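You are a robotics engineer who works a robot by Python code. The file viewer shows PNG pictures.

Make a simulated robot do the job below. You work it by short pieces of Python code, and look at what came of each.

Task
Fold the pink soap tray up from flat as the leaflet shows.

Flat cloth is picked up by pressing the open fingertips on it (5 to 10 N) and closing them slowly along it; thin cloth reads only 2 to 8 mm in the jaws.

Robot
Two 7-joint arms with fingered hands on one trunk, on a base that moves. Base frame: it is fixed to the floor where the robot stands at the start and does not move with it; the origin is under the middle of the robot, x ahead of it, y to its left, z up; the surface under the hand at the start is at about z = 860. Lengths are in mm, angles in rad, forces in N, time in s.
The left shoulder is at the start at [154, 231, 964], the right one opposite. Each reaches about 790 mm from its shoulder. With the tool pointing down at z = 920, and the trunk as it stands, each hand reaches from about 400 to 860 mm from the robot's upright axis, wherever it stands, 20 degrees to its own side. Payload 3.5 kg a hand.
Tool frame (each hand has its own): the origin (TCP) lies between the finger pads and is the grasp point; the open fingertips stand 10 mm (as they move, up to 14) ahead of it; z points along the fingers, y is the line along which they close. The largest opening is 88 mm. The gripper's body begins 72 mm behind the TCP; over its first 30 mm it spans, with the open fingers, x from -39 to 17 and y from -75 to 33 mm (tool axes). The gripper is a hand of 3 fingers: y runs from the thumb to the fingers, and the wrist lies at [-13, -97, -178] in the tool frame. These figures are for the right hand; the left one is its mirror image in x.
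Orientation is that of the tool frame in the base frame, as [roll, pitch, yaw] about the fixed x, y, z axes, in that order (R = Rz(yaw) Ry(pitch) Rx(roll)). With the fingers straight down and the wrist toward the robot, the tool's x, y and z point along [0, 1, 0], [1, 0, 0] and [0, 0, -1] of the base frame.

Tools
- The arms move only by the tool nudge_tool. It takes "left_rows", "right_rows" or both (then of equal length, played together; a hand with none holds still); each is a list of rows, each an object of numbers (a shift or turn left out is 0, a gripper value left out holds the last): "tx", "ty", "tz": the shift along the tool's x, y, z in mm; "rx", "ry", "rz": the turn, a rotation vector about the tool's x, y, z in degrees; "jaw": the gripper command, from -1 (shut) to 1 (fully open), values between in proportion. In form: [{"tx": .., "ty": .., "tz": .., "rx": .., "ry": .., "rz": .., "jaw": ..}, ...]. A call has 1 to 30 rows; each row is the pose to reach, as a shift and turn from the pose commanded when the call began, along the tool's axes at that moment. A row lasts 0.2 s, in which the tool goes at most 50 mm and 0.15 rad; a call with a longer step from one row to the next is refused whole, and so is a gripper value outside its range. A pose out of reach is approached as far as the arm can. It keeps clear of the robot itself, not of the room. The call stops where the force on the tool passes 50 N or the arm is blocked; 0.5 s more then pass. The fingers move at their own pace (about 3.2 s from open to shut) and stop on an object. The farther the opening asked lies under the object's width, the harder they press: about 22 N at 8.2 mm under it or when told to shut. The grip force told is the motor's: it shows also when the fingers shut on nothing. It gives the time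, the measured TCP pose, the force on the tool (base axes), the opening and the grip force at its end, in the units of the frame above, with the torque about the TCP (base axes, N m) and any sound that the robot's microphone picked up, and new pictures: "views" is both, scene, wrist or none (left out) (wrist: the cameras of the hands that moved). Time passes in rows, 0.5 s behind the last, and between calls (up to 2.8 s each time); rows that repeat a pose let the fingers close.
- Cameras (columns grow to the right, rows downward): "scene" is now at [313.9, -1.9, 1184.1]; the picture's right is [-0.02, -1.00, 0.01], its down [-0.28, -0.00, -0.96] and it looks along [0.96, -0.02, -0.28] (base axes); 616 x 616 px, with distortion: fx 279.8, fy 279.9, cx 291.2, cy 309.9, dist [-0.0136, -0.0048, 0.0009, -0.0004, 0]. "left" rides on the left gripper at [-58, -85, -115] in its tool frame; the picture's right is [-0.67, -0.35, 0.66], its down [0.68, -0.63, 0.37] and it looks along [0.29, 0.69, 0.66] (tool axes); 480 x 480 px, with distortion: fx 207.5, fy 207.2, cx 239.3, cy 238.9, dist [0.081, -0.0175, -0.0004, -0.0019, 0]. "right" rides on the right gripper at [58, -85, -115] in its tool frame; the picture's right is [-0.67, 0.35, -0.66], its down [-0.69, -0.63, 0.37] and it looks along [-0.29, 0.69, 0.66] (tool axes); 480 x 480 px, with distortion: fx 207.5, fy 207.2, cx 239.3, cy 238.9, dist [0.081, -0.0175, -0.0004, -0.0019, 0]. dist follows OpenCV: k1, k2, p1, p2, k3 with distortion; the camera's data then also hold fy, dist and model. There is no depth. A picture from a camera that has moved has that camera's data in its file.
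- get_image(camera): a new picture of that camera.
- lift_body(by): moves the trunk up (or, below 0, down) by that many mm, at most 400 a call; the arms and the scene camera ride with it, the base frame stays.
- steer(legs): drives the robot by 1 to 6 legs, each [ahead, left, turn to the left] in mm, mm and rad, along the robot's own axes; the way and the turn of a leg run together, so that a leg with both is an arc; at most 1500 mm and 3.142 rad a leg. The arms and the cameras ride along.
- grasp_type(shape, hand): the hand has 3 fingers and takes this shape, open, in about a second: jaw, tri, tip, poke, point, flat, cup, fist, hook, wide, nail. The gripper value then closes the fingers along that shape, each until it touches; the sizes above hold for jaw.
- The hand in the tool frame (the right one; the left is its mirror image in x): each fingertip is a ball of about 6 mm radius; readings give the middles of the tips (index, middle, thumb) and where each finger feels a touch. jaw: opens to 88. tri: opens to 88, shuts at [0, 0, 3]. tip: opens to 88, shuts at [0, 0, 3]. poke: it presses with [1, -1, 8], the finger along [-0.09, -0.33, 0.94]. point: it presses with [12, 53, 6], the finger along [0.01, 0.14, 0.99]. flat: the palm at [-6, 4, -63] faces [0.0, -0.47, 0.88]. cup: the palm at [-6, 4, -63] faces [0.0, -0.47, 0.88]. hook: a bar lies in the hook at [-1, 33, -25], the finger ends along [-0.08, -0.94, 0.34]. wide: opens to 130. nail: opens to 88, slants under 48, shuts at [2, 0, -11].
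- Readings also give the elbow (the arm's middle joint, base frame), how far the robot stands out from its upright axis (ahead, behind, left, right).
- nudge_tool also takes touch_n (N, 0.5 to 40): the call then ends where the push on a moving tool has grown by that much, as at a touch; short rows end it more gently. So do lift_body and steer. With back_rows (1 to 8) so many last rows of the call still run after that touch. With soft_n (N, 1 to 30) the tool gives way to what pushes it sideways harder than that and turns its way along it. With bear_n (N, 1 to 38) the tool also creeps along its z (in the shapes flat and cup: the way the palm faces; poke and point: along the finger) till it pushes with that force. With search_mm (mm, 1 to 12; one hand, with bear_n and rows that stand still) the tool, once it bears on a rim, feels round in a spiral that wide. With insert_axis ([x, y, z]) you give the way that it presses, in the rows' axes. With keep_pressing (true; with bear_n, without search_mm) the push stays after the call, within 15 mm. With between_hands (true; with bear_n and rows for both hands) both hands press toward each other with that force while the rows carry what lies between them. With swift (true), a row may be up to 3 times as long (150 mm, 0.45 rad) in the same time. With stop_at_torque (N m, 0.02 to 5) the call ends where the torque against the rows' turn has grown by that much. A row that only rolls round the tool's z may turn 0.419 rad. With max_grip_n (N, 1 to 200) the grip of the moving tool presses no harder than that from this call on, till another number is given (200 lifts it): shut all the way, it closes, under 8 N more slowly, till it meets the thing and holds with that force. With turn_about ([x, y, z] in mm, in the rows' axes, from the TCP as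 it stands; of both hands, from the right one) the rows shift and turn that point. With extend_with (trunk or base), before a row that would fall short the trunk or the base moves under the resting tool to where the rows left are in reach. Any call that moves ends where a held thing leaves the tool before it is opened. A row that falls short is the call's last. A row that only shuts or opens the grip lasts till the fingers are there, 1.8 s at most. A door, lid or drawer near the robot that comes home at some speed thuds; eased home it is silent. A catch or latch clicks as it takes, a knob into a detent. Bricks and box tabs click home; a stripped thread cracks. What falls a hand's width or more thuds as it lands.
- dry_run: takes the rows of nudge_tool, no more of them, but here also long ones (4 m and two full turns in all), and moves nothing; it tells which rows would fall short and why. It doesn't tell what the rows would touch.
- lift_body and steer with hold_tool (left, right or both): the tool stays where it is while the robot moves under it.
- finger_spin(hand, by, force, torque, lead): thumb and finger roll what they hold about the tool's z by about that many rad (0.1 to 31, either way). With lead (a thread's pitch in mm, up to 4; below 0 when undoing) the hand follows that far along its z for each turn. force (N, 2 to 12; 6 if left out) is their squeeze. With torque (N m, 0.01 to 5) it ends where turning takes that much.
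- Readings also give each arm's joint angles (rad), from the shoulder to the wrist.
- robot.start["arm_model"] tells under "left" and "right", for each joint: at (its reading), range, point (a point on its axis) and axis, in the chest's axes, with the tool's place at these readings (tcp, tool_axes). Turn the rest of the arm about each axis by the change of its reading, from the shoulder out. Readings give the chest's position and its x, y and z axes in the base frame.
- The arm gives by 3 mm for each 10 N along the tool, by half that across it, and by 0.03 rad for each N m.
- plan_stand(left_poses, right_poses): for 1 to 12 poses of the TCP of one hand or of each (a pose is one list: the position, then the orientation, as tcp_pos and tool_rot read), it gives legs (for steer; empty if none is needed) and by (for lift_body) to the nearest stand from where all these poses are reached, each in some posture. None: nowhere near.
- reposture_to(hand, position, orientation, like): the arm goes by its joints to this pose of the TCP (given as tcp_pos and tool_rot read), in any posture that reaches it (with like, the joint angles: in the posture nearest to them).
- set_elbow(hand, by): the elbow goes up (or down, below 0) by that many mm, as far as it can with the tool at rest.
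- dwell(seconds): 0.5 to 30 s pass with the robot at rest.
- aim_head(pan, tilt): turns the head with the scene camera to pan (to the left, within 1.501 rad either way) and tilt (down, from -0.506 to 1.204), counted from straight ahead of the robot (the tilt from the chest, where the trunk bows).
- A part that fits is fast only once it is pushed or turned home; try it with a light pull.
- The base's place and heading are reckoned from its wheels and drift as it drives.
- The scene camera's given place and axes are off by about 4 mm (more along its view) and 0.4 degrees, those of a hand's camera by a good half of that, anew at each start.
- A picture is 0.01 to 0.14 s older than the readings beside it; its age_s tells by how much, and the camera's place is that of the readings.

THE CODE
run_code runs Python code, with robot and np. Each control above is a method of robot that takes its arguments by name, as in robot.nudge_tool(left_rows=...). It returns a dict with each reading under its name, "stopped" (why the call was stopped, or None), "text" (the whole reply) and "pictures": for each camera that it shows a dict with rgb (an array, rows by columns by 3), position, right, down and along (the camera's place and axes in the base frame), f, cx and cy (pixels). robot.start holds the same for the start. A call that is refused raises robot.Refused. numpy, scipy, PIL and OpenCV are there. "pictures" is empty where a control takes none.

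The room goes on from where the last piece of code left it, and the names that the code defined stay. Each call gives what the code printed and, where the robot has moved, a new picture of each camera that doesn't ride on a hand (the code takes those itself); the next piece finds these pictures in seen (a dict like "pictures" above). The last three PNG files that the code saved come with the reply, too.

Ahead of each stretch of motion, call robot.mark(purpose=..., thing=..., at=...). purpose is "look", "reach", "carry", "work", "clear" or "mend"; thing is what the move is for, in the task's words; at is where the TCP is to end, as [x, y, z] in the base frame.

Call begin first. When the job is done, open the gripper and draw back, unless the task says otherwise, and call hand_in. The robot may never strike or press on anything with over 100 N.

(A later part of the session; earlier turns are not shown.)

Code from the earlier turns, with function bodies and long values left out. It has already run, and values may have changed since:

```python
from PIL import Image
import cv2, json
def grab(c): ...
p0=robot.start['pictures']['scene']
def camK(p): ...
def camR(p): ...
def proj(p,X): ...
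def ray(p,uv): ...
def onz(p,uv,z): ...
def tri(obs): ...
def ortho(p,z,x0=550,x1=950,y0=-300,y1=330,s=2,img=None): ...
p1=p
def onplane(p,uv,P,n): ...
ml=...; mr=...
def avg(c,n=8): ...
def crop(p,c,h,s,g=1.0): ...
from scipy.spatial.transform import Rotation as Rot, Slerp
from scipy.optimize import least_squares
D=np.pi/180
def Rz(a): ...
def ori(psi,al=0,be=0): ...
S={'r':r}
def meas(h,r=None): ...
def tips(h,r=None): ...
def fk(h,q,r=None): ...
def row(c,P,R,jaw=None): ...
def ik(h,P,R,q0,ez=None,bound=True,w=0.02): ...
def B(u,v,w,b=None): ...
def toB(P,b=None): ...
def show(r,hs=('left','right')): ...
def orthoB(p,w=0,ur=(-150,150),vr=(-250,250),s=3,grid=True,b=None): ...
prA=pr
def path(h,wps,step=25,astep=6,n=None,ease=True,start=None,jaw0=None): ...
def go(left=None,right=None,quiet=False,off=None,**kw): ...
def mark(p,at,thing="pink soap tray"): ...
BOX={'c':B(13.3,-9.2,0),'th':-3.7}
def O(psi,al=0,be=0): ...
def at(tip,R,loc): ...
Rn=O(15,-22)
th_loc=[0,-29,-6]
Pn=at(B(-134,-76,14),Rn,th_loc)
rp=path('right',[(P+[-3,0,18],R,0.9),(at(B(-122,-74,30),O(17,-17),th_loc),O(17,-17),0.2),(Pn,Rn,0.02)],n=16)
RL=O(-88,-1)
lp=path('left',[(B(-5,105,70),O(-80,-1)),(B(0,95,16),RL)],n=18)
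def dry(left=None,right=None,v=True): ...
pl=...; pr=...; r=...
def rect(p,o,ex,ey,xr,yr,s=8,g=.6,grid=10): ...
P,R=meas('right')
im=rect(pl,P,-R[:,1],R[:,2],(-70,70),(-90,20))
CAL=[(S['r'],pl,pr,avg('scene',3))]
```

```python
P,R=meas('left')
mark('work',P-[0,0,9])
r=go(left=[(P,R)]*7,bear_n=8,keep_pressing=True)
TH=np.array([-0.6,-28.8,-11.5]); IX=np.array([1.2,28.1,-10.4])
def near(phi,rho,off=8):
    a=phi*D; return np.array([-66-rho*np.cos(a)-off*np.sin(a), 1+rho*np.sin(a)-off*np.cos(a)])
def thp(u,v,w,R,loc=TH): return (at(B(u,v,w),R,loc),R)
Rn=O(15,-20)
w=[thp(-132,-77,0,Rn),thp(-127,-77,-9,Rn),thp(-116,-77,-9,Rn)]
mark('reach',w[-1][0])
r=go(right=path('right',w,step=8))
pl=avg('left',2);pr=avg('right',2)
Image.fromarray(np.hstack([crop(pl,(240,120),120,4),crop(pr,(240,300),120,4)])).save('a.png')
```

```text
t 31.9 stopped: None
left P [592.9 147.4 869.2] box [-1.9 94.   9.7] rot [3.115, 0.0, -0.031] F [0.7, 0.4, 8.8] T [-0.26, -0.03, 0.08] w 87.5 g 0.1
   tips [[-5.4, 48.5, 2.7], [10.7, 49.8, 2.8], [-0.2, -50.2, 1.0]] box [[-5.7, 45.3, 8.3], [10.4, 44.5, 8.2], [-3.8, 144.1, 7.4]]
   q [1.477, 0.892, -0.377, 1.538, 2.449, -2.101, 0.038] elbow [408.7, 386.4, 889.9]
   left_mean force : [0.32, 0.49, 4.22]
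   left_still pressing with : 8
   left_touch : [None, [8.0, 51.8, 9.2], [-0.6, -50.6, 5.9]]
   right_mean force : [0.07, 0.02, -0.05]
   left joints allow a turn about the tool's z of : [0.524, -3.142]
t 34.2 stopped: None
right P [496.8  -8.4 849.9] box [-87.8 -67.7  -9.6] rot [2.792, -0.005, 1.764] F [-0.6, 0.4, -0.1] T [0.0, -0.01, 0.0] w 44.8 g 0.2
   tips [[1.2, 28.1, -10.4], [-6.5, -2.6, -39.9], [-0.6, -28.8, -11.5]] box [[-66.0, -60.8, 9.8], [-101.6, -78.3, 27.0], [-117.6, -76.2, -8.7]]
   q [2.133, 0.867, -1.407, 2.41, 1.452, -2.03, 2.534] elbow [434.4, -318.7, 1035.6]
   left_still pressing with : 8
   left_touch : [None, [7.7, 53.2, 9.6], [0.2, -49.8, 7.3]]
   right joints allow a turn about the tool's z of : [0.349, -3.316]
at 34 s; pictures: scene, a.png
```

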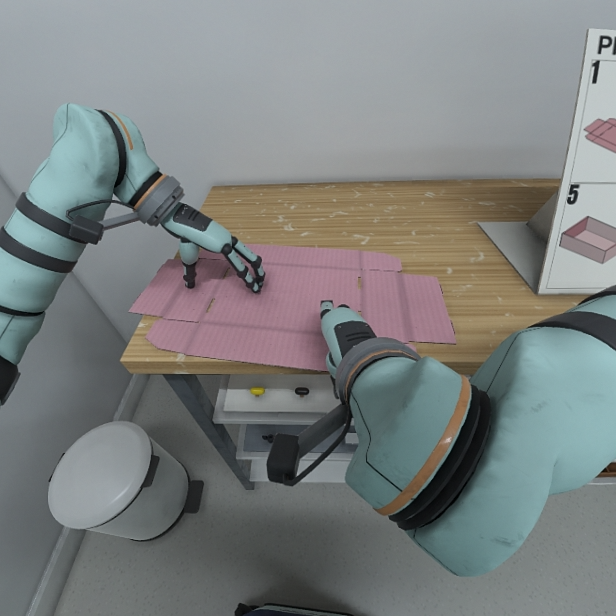

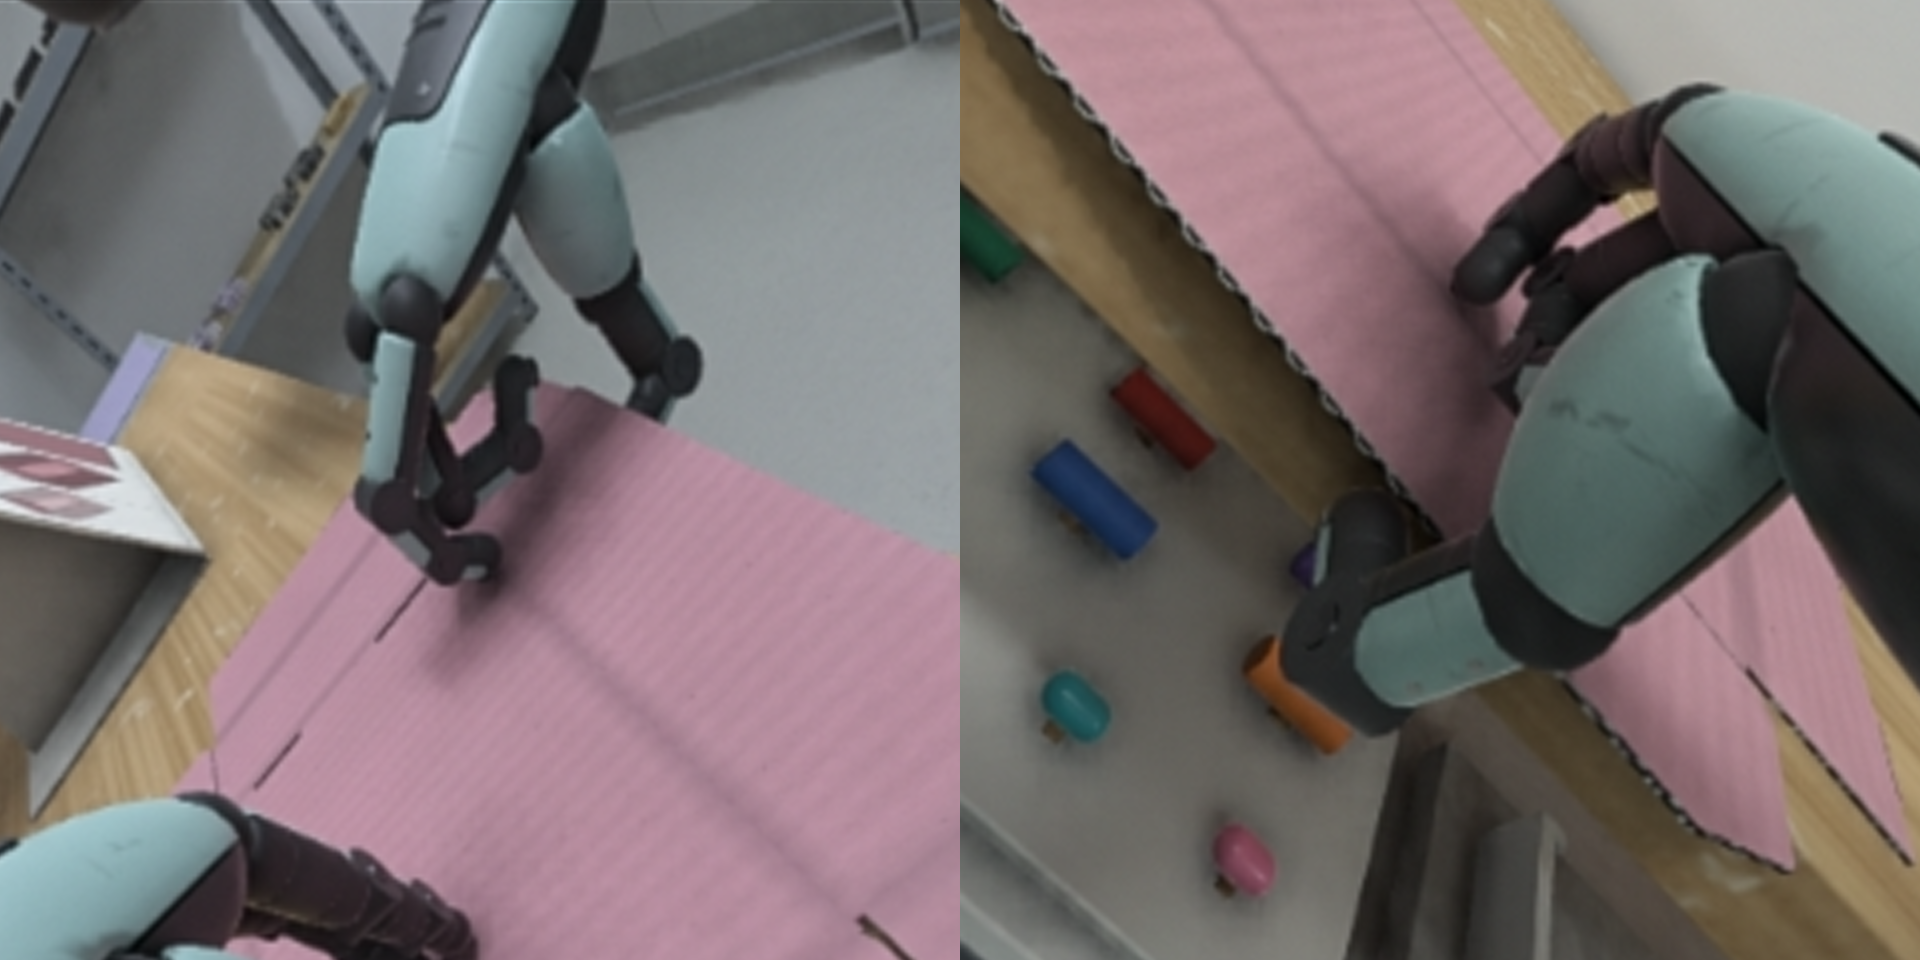

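```python
w=[thp(-114,-77,-4,O(15,-20)),thp(-113,-77,4,O(15,-19))]
for phi,rho,al in ((25,45,-17),(40,42,-14),(55,41,-11),(70,41,-9)):
    u,z=near(phi,rho); w.append(thp(u,-77,z,O(15,al)))
mark('work',w[-1][0])
r=go(right=path('right',w,step=7))
print(r['left_force'],r['left_torque'],r['left_fingertips'])
def look(n=2,s=2):
    global pl,pr
    pl=avg('left',n);pr=avg('right',n)
    Image.fromarray(np.hstack([crop(pl,(240,240),240,s),crop(pr,(240,240),240,s)])).save('a.png')
look()
```

```text
t 36.7 stopped: None
right P [527.3 -10.2 887.8] box [-57.2 -67.5  28.3] rot [2.979, 0.001, 1.771] F [-1.9, -2.0, -1.2] T [0.03, -0.07, 0.0] w 44.0 g 0.2
   tips [[1.2, 28.1, -10.4], [-6.5, -2.6, -39.9], [0.4, -29.0, -12.0]] box [[-32.4, -59.6, 43.1], [-64.2, -76.1, 67.3], [-86.8, -75.1, 35.4]]
   q [2.164, 0.927, -1.269, 2.187, 1.677, -1.855, 2.164] elbow [427.4, -336.0, 1049.7]
   left_still pressing with : 8
   left_touch : [None, [7.5, 52.8, 10.1], [0.2, -50.5, 7.0]]
   right_touch : [None, None, [-0.6, -24.3, -13.1]]
   right joints allow a turn about the tool's z of : [1.222, -2.443]
[1.9, -0.2, 6.9] [-0.27, -0.09, 0.17] [[-5.4, 48.5, 2.7], [8.6, 50.7, 4.6], [-0.2, -50.2, 1.0]]
at 37 s; pictures: scene, a.png
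```

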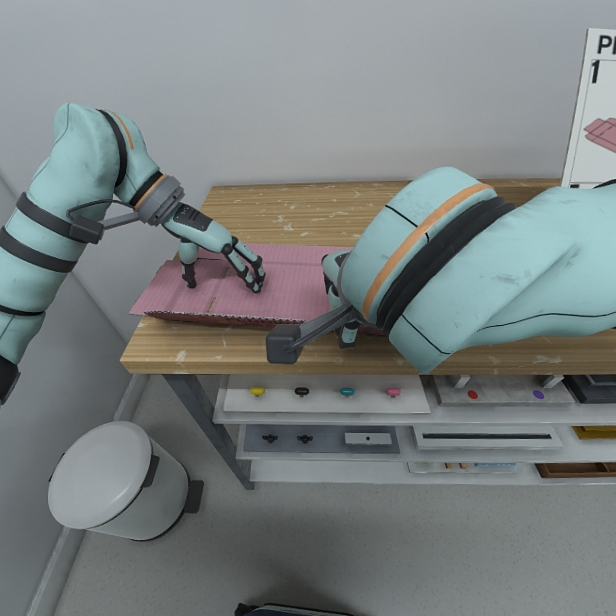

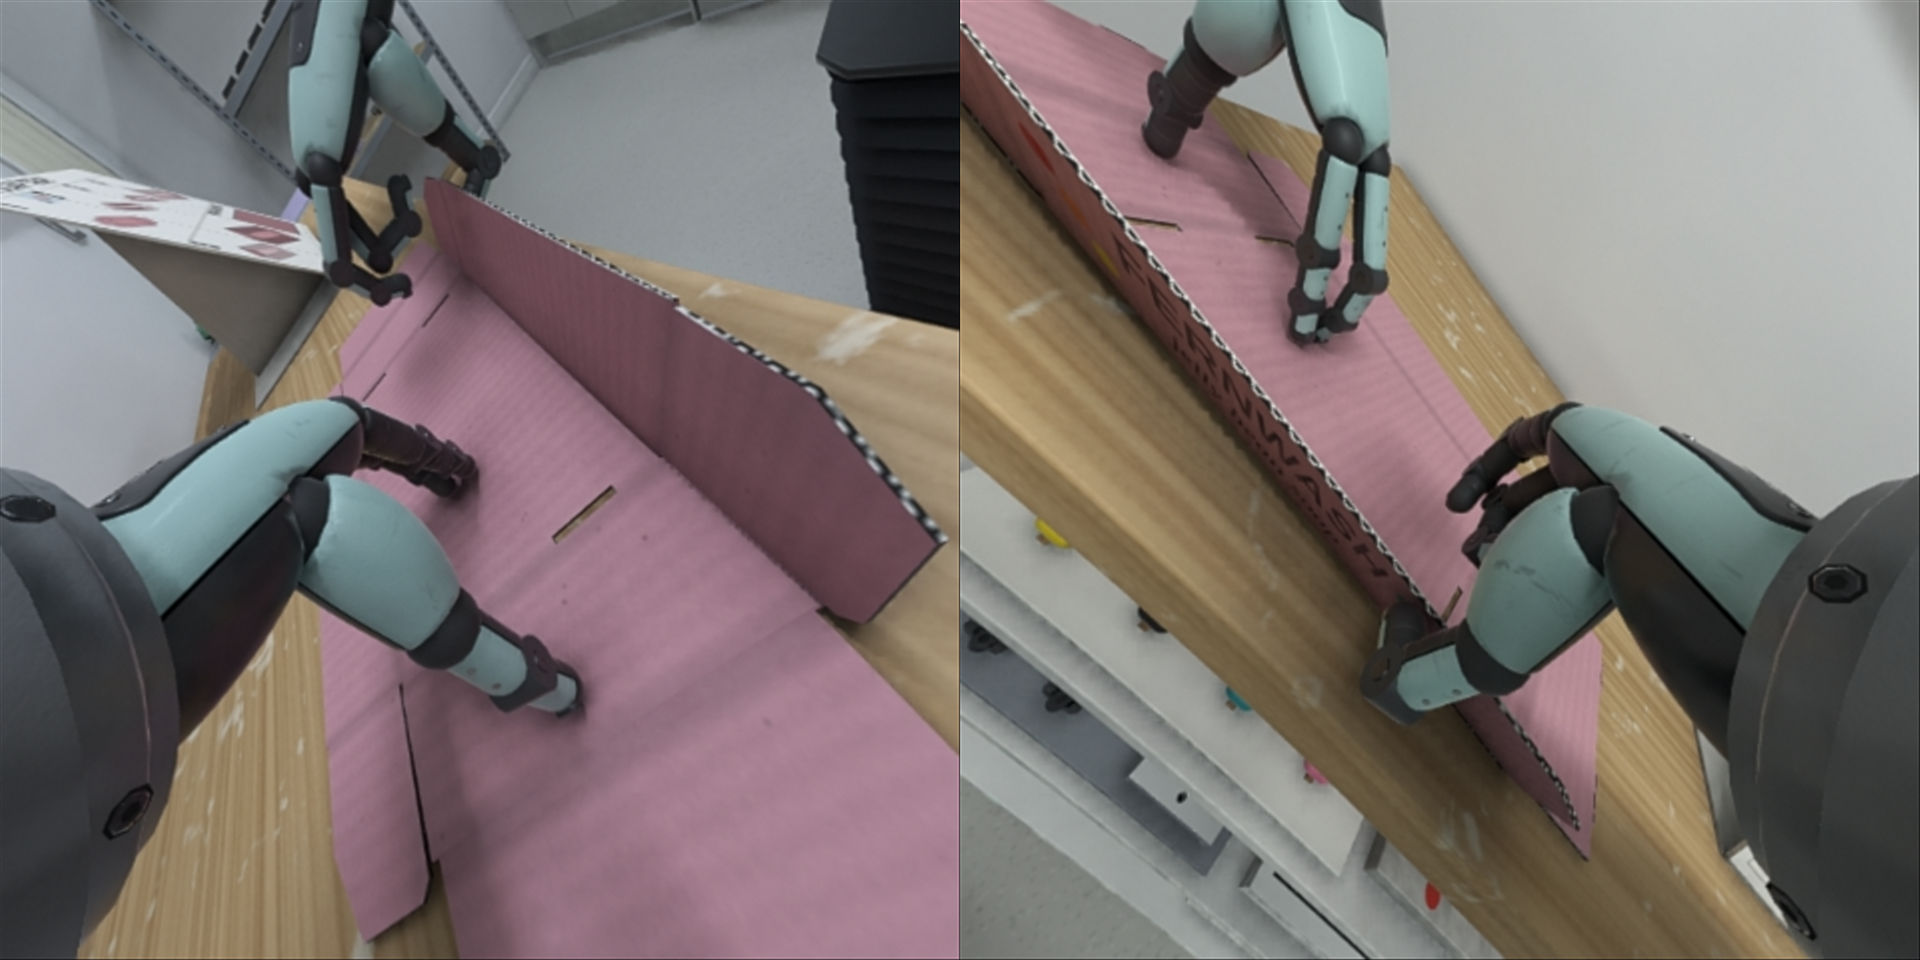

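```python
w=[]
for phi,rho,al in ((85,41,-7),(100,42,-5),(112,42,-3),(122,42,-2)):
    u,z=near(phi,rho); w.append(thp(u,-76,z,O(13,al)))
mark('work',w[-1][0])
r=go(right=path('right',w,step=7))
pl1=avg('left',2)
w=[]
for phi,rho,al in ((105,42,-2),(84,43,-2)):
    u,z=near(phi,rho); w.append(thp(u,-76,z,O(11,al)))
r=go(right=path('right',w,step=9))
pl=avg('left',2)
HU,HV,H=66,105,52
def model(n=0,f=0,ears=(0,0,0,0),l=(0,0),rr=(0,0)):
    """polylines in box frame; ears: near-left, near-right, far-left, far-right"""
    L=[np.array([[-HU,-HV,1],[HU,-HV,1],[HU,HV,1],[-HU,HV,1],[-HU,-HV,1]],float)]
    k=0
    for su,a in ((-1,n),(1,f)):
        d=np.array([su*np.cos(a*D),0,np.sin(a*D)]); nin=np.array([-su*np.sin(a*D),0,np.cos(a*D)])
        L.append(np.array([[su*HU,-HV,1],np.array([su*HU,-HV,1])+H*d,np.array([su*HU,HV,1])+H*d,[su*HU,HV,1]]))
        for sv in (1,-1):
            e=ears[k]*D;k+=1; o=np.array([su*HU,sv*(HV-1),1]); g=np.array([0,sv,0])*np.cos(e)+nin*np.sin(e)
            L.append(np.array([o+a_*g+b_*d for a_,b_ in ((0,50),(37,47),(60,34),(60,5),(56,1),(0,1))]))
    for sv,(a,b) in ((1,l),(-1,rr)):
        o=np.array([0,sv*HV,1.]); dd=lambda x:np.array([0,sv*np.cos(x*D),np.sin(x*D)]); U=np.array([1,0,0])
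        p1=o+53*dd(a); p2=p1+4*dd(a+b/2); p3=p2+51*dd(a+b)
        L.append(np.array([o-66*U,p1-66*U,p1+66*U,o+66*U])); L.append(np.array([p2-63*U,p3-60*U,p3+60*U,p2+63*U]))
    return L
def over(p,s=2,b=None,**kw):
    b=b or BOX
    im=cv2.resize(p['rgb'],None,fx=s,fy=s,interpolation=cv2.INTER_CUBIC)
    for l in model(**kw):
        X=np.vstack([np.linspace(l[i],l[i+1],10) for i in range(len(l)-1)])@Rz(b['th']).T+b['c']
        uv=proj(p,X)
        for i in range(len(uv)-1):
            if uv[i,0]>-5e3 and uv[i+1,0]>-5e3: cv2.line(im,tuple(((uv[i]+.5)*s*4).astype(int).tolist()),tuple(((uv[i+1]+.5)*s*4).astype(int).tolist()),(0,255,0),1,cv2.LINE_AA,2)
    return im
Image.fromarray(np.hstack([over(pl1,n=120),over(pl,n=90)])).save('a.png')
```

```text
t 39.1 stopped: None
right P [561.4 -13.6 891. ] box [-23.  -68.7  31.5] rot [3.114, 0.007, 1.736] F [-3.6, -0.9, 1.0] T [-0.02, 0.01, -0.03] w 45.7 g 0.0
   tips [[1.2, 28.1, -10.4], [-6.5, -2.6, -39.9], [-0.5, -30.0, -11.5]] box [[3.8, -61.2, 42.7], [-25.2, -75.6, 71.4], [-52.4, -76.1, 42.2]]
   q [2.15, 0.901, -1.25, 1.969, 1.792, -1.822, 1.976] elbow [429.5, -324.6, 1049.9]
   left_still pressing with : 8
   left_touch : [None, [8.8, 50.5, 9.0], [-4.4, -50.4, 6.5]]
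   right_touch : [None, None, [0.1, -24.8, -10.7]]
   right joints allow a turn about the tool's z of : [1.396, -2.094]
t 40.7 stopped: None
right P [533.9 -13.6 891.9] box [-50.4 -70.5  32.4] rot [3.101, -0.001, 1.697] F [0.4, -1.0, -0.6] T [-0.01, -0.03, -0.01] w 43.9 g 0.0
   tips [[1.2, 28.1, -10.4], [-6.5, -2.6, -39.9], [-0.5, -29.2, -11.7]] box [[-23.5, -64.1, 43.9], [-53.3, -77.7, 72.2], [-79.4, -76.6, 42.9]]
   q [2.206, 0.913, -1.286, 2.07, 1.834, -1.862, 2.135] elbow [423.3, -326.4, 1063.0]
   left_still pressing with : 8
   left_touch : [None, [8.7, 52.4, 10.0], [-2.0, -50.4, 7.5]]
   right_touch : [None, None, [0.0, -23.0, -13.7]]
   right joints allow a turn about the tool's z of : [1.396, -2.269]
at 41 s; pictures: scene, a.png
```

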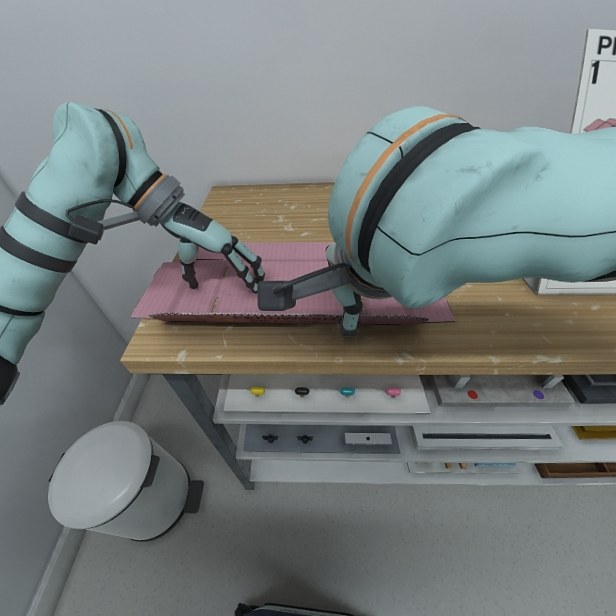

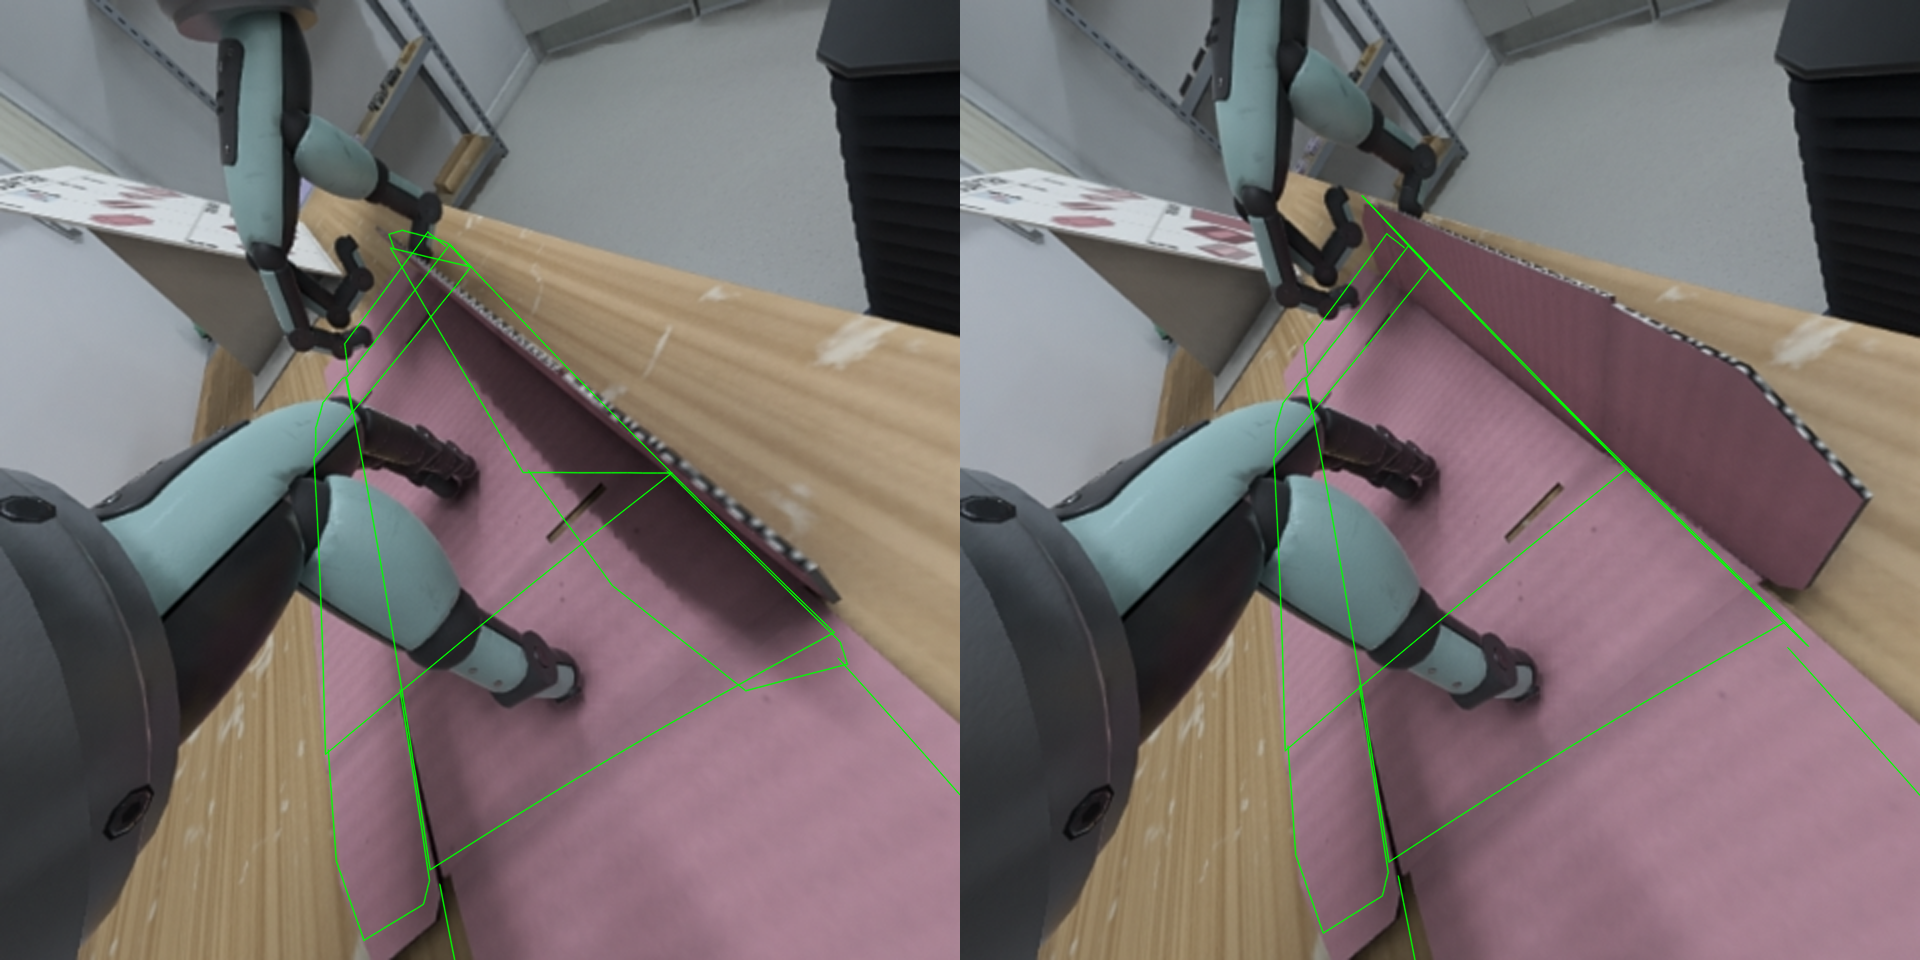

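```python
pl=avg('left',4);pr=avg('right',4);ps=avg('scene',4)
def rebuild(h,pic,rr,P,rot,rgb):
    P1,R1=meas(h,rr); R2=Rot.from_euler('xyz',rot).as_matrix(); q=dict(pic); M=R2@R1.T
    q['position']=np.array(P)+M@(pic['position']-P1)
    for k in('right','down','along'): q[k]=M@pic[k]
    q['rgb']=rgb; return q
pl0=rebuild('left',CAL[0][1],CAL[0][0],[509.7,268.55,1089.9],[-3.139,0,1.571],ml)
pr0=rebuild('right',CAL[0][2],CAL[0][0],[514.3,-246.7,1118.8],[-3.140,0,1.571],mr)
V=[('scene',p0),('scene',p1),('left',pl0),('right',pr0),('right',prA),('left',CAL[0][1]),('right',CAL[0][2]),('scene',CAL[0][3]),('left',pl),('right',pr),('scene',ps)]
COR={c:np.zeros(6) for c in('scene','left','right')}
def cor(c,p,x=None):
    x=COR[c] if x is None else x
    R=camR(p); q=dict(p); q['position']=np.array(p['position'])+R.T@x[:3]
    R2=Rot.from_rotvec(x[3:]*D).as_matrix().T@R
    q['right'],q['down'],q['along']=R2; return q
ZT=859.7; X0,X1,Y0,Y1=460,980,-420,280
def feat(p):
    im=ortho(p,ZT,X0,X1,Y0,Y1,1.5).astype(np.float32)
    r_,g_,b_=im[...,0],im[...,1],im[...,2]
    wood=(r_>b_+12)&(g_>b_+6)&(r_>g_)&(r_>90)
    wood=cv2.morphologyEx(wood.astype(np.uint8),cv2.MORPH_CLOSE,np.ones((9,9)))
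    f=cv2.GaussianBlur(b_,(0,0),1.8)-cv2.GaussianBlur(b_,(0,0),7)
    return f,cv2.erode(wood,np.ones((27,27)))
def match():
    F=[feat(cor(c,p)) for c,p in V]; M=[]
    for i in range(len(V)):
        f,m=F[i]
        pk=(f==cv2.dilate(f,np.ones((21,21))))&(f>9)&(m>0)
        for y,x in zip(*np.nonzero(pk)):
            h=13;s=16
            if min(x,y)<h+s or y>=f.shape[0]-h-s or x>=f.shape[1]-h-s: continue
            for j in range(i+1,len(V)):
                g,mg=F[j]
                c=cv2.matchTemplate(g[y-h-s:y+h+s+1,x-h-s:x+h+s+1],f[y-h:y+h+1,x-h:x+h+1],cv2.TM_CCOEFF_NORMED)
                yy,xx=np.unravel_index(c.argmax(),c.shape)
                if c.max()<.9 or min(yy,xx)==0 or max(yy,xx)==2*s or not mg[y+yy-s,x+xx-s]: continue
                dy=.5*(c[yy-1,xx]-c[yy+1,xx])/(c[yy-1,xx]-2*c[yy,xx]+c[yy+1,xx]); dx=.5*(c[yy,xx-1]-c[yy,xx+1])/(c[yy,xx-1]-2*c[yy,xx]+c[yy,xx+1])
                A=[X1-y/1.5,Y1-x/1.5,ZT]; Bq=[X1-(y+yy-s+dy)/1.5,Y1-(x+xx-s+dx)/1.5,ZT]
                M.append((i,j,proj(cor(*V[i]),A)[0],proj(cor(*V[j]),Bq)[0]))
    return M
names=['scene','left','right']
for it in range(2):
    M=match(); I=np.array([m[0] for m in M]);J=np.array([m[1] for m in M]);UA=np.array([m[2] for m in M]);UB=np.array([m[3] for m in M])
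    def res(x):
        A=np.zeros((len(M),3));Bq=A.copy()
        for k,(c,p) in enumerate(V):
            q=cor(c,p,x[6*names.index(c):][:6]+x[18+6*k:][:6])
            if (I==k).any(): A[I==k]=onz(q,UA[I==k],ZT)
            if (J==k).any(): Bq[J==k]=onz(q,UB[J==k],ZT)
        sig=np.r_[[3,3,4,.3,.3,.3],[2,2,2.5,.2,.2,.2]*2,[.35,.35,.35,.08,.08,.08]*len(V)]
        return np.r_[(A-Bq)[:,:2].ravel()/.8,x/sig]
    s=least_squares(res,np.zeros(18+6*len(V)),loss='soft_l1')
    for k,c in enumerate(names): COR[c]=s.x[6*k:6*k+6]
    print(len(M),np.bincount(np.r_[I,J]),np.median(np.abs(res(0*s.x)[:2*len(M)])),np.median(np.abs(s.fun[:2*len(M)])),COR)
Image.fromarray(orthoB(cor('left',pl),1.5,s=2.5)).save('a.png');Image.fromarray(orthoB(cor('right',pr),1.5,s=2.5)).save('b.png');Image.fromarray(orthoB(cor('scene',ps),1.5,s=2.5)).save('c.png')
```

```text
950 [355 236 114 265  89  91  37 290  74 142 207] 2.7558909237263585 0.2161111719813391 {'scene': array([ 0.52,  1.61,  2.16,  0.22, -0.43, -0.17]), 'left': array([ 2.74, -0.99, -3.19, -0.33,  0.04, -0.13]), 'right': array([ 0.13, -1.31, -2.15,  0.37,  0.03,  0.03])}
1074 [344 249 151 279 103 109  48 320  85 233 227] 3.0838183175666956 0.21075708973850027 {'scene': array([ 0.51,  1.66,  2.06,  0.22, -0.4 , -0.16]), 'left': array([ 2.62, -1.04, -3.27, -0.31,  0.05, -0.11]), 'right': array([ 0.34, -0.99, -2.02,  0.38,  0.05,  0.06])}
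at 44 s; pictures: a.png, b.png, c.png
```

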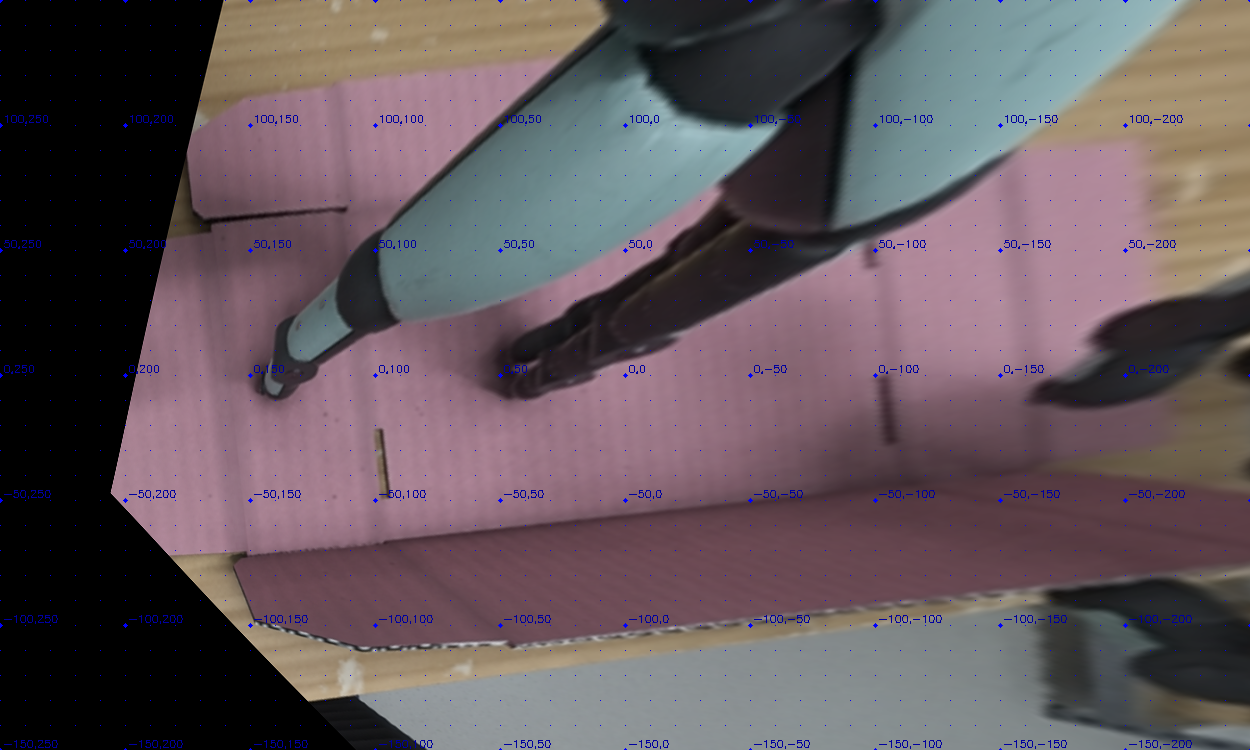

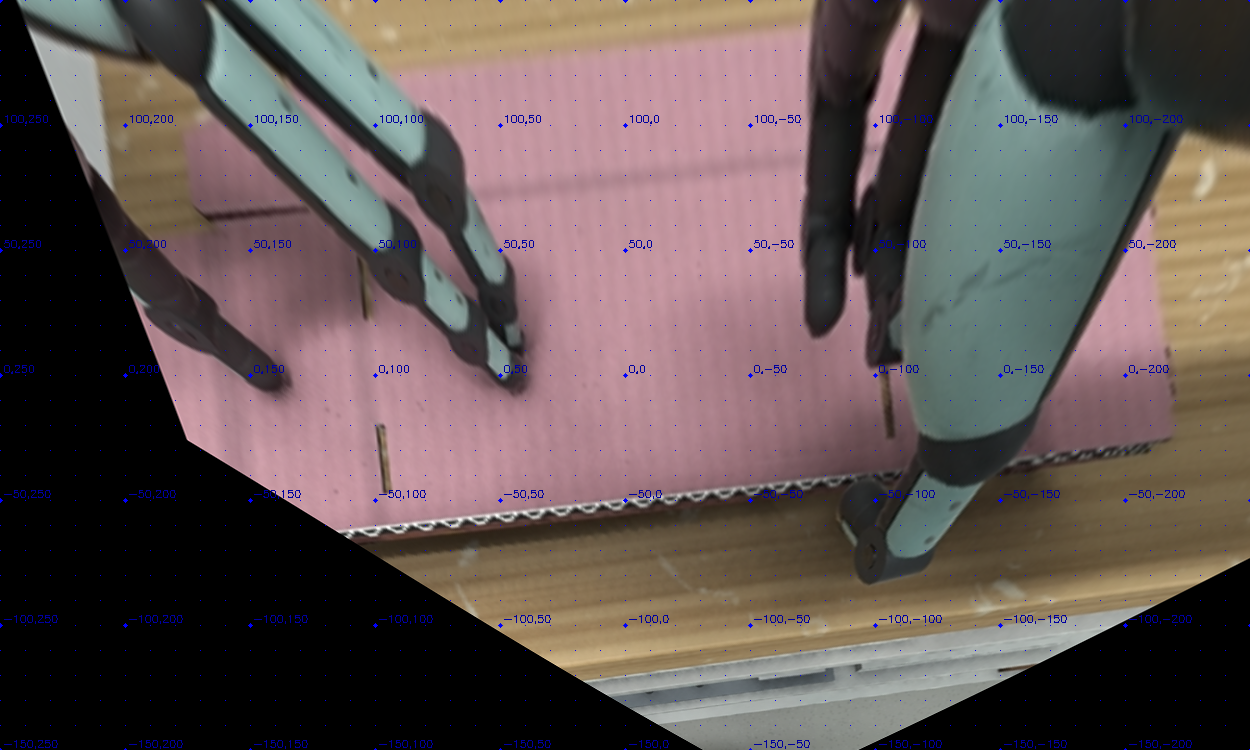

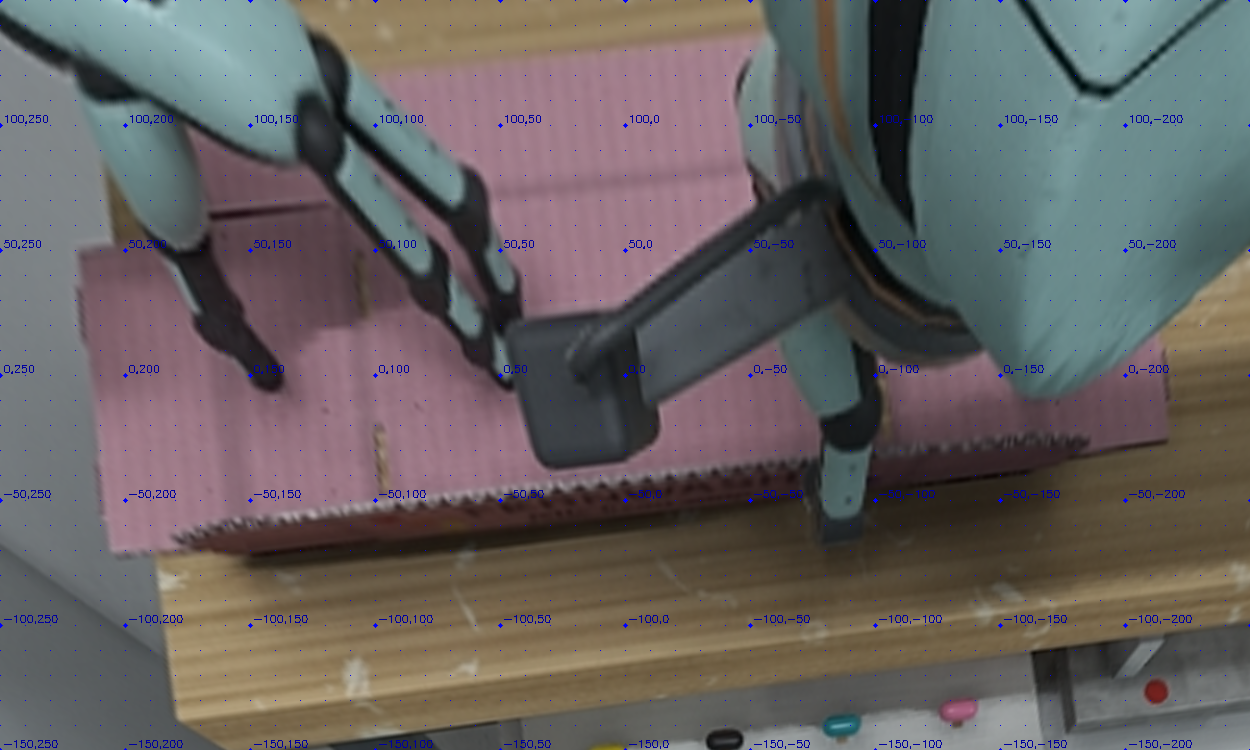

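```python
BOX={'c':B(11.8,-0.2,0),'th':2.5}; print(BOX)
_avg=avg
def cam(c,n=2): return cor(c,_avg(c,n))
P,R=meas('left'); mark('work',P)
r=go(left=[(P,R)]*3,bear_n=17,keep_pressing=True)
t=toB(tips('right'))[2]; print(t)
w=[thp(t[0]-7,t[1]+8,t[2]-7,O(5,-4)),thp(-107,-30,30,O(7,-5)),thp(-103,-10,28,O(8,-5))]
mark('reach',w[-1][0])
r=go(right=path('right',w,step=14))
pl=cam('left');pr=cam('right')
Image.fromarray(np.hstack([over(pl,n=55),over(pr,n=55)])).save('a.png')
```

```text
{'c': array([600.53,  52.55, 859.5 ]), 'th': 2.5}
t 45.5 stopped: None
left P [593.  147.3 870.3] box [-3.4 95.  10.8] rot [3.119, -0.003, -0.025] F [0.9, 0.2, 18.0] T [-0.14, -0.06, 0.08] w 78.1 g 0.0
   tips [[-5.4, 48.5, 2.7], [8.9, 50.4, 3.3], [-1.6, -45.8, 0.9]] box [[-12.1, 46.9, 9.2], [2.0, 44.0, 8.7], [-1.8, 140.8, 8.9]]
   q [1.477, 0.892, -0.38, 1.536, 2.442, -2.098, 0.035] elbow [412.0, 385.2, 890.4]
   left_mean force : [0.86, 1.17, 14.95]
   left_still pressing with : 17
   left_touch : [None, [8.4, 52.0, 9.8], [-4.0, -51.2, 7.0]]
   right_mean force : [-0.34, 0.34, -0.15]
   right_touch : [None, None, [-1.1, -23.4, -12.8]]
   left joints allow a turn about the tool's z of : [0.524, -3.142]
[-98.62 -65.86  41.56]
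t 47.9 stopped: None
right P [530.   45.6 879.9] box [-70.8  -3.9  20.4] rot [3.061, -0.002, 1.747] F [-0.3, 0.9, -0.9] T [-0.01, 0.02, -0.04] w 44.7 g 0.2
   tips [[1.2, 28.1, -10.4], [-6.5, -2.6, -39.9], [-0.2, -28.6, -10.4]] box [[-44.0, 0.9, 33.0], [-75.6, -11.2, 59.9], [-99.8, -8.0, 28.5]]
   q [2.203, 0.728, -1.299, 1.983, 1.744, -1.873, 2.185] elbow [440.4, -276.4, 1053.1]
   left_still pressing with : 17
   left_touch : [None, [7.6, 53.6, 10.4], [-3.3, -51.3, 7.2]]
   right_touch : [None, None, [-0.9, -24.9, -15.0]]
   right joints allow a turn about the tool's z of : [1.047, -2.443]
at 48 s; pictures: scene, a.png
```

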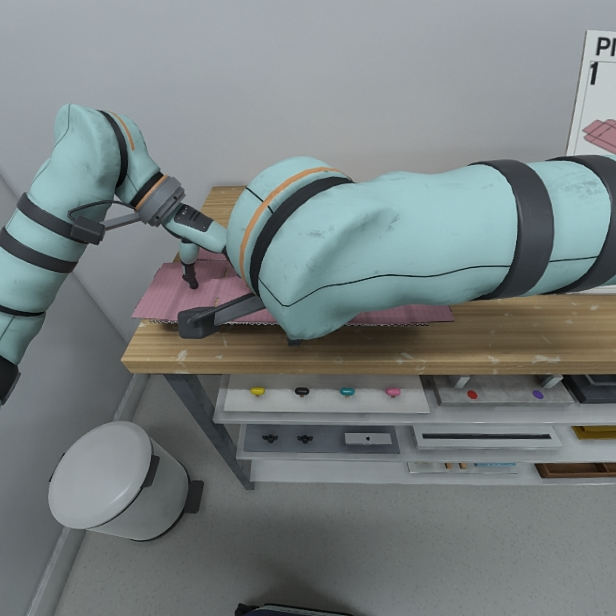

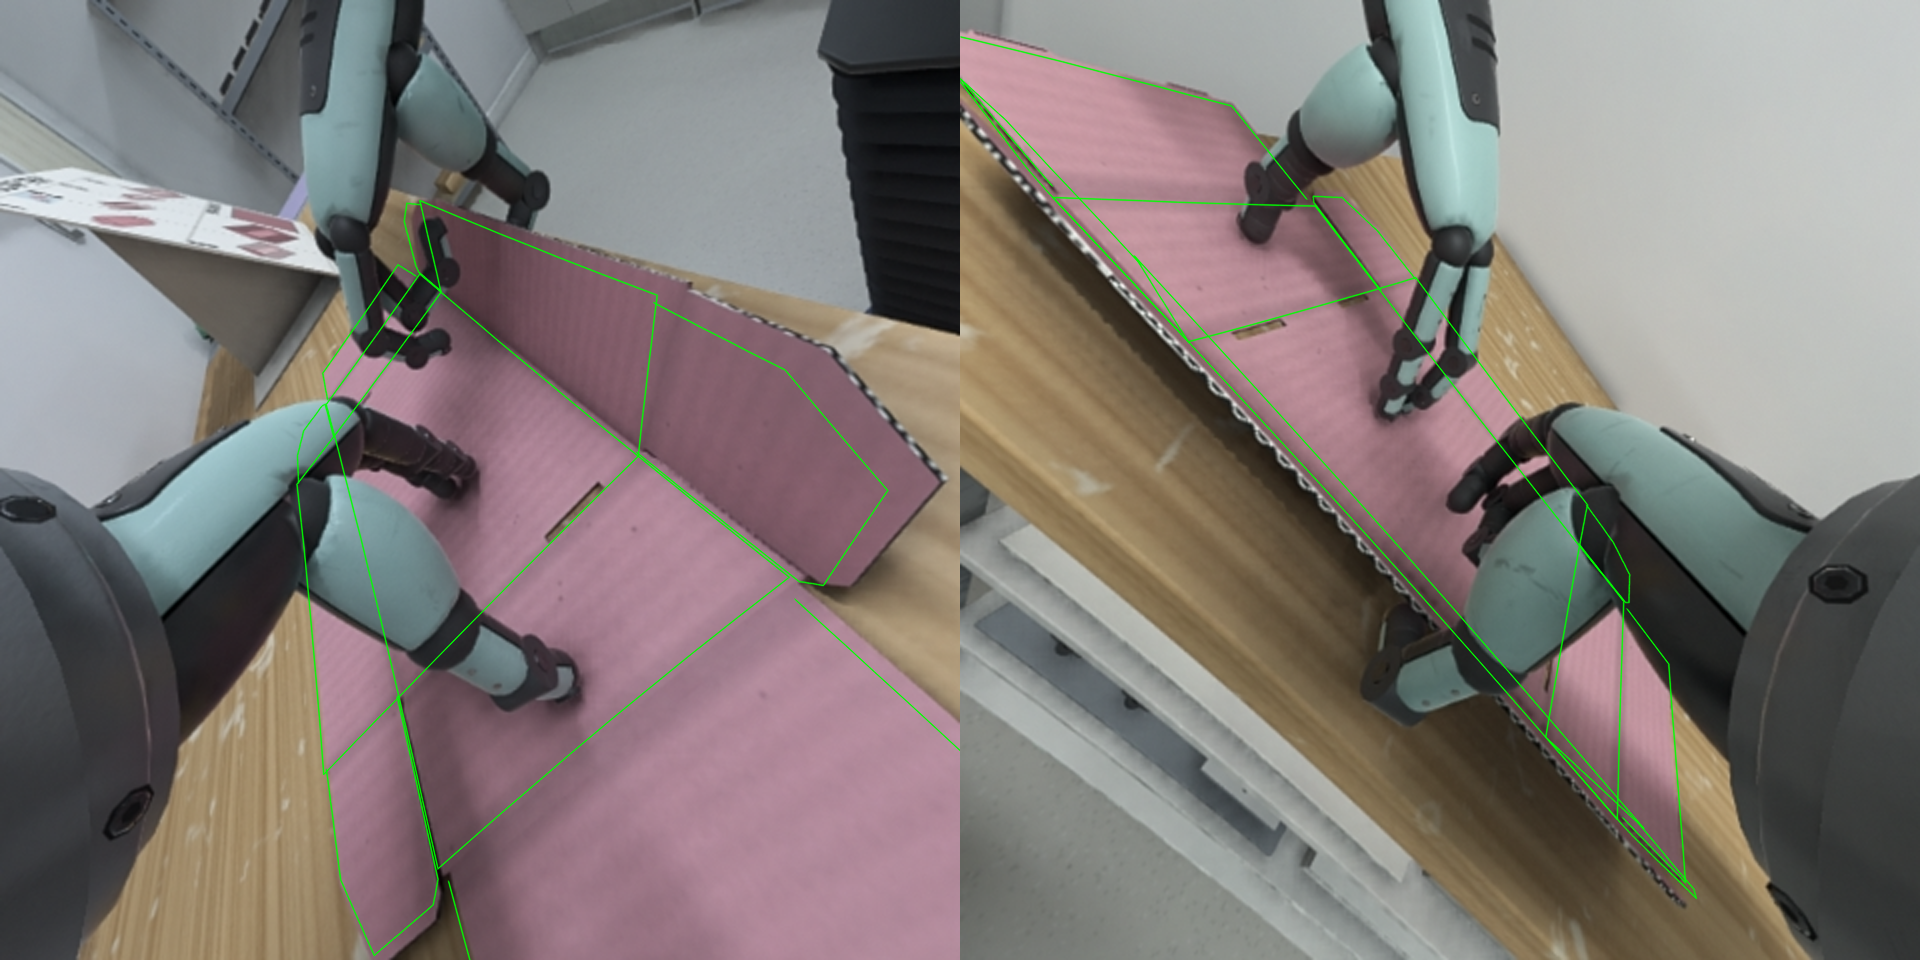

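```python
w=[]
for phi,rho,al in ((62,42,-5),(80,41,-4),(100,41,-3),(118,41,-2),(135,41,0),(152,41,2)):
    u,z=near(phi,rho,7.5); w.append(thp(u,-9,z,O(7,al)))
mark('work',w[-1][0])
rp=path('right',w,step=9)
if dry(right=rp):
    r=go(right=rp)
    print(r['left_force'],r['left_torque'],r['left_fingertips'])
    pl=cam('left');pr=cam('right')
    Image.fromarray(np.hstack([over(pl,n=150),over(pr,n=150)])).save('a.png')
```

```text
every row is in reach
right fingertips at the last pose, as now bent (base frame): [[622.0, 52.0, 883.0], [594.0, 39.0, 912.0], [567.0, 42.0, 885.0]]
t 51.2 stopped: None
right P [591.2  46.7 877.3] box [-9.6 -5.4 17.8] rot [-3.109, -0.002, 1.741] F [-8.2, -1.3, 9.8] T [-0.09, 0.17, -0.04] w 44.7 g 0.2
   tips [[1.2, 28.1, -10.4], [-6.5, -2.6, -39.9], [-0.2, -28.6, -10.4]] box [[18.5, -0.7, 27.3], [-10.0, -12.1, 57.8], [-37.6, -9.2, 29.1]]
   q [2.136, 0.67, -1.25, 1.663, 1.772, -1.801, 1.873] elbow [447.1, -261.9, 1029.5]
   left_still pressing with : 17
   left_touch : [None, [8.5, 52.7, 8.5], [-3.3, -51.4, 6.8]]
   right_touch : [None, None, [-2.6, -25.7, -3.9]]
   right joints allow a turn about the tool's z of : [1.222, -2.269]
[3.8, 0.3, 15.3] [0.05, -0.06, 0.13] [[-5.4, 48.5, 2.7], [10.1, 49.6, 3.1], [0.3, -46.2, 1.2]]
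at 52 s; pictures: scene, a.png
```

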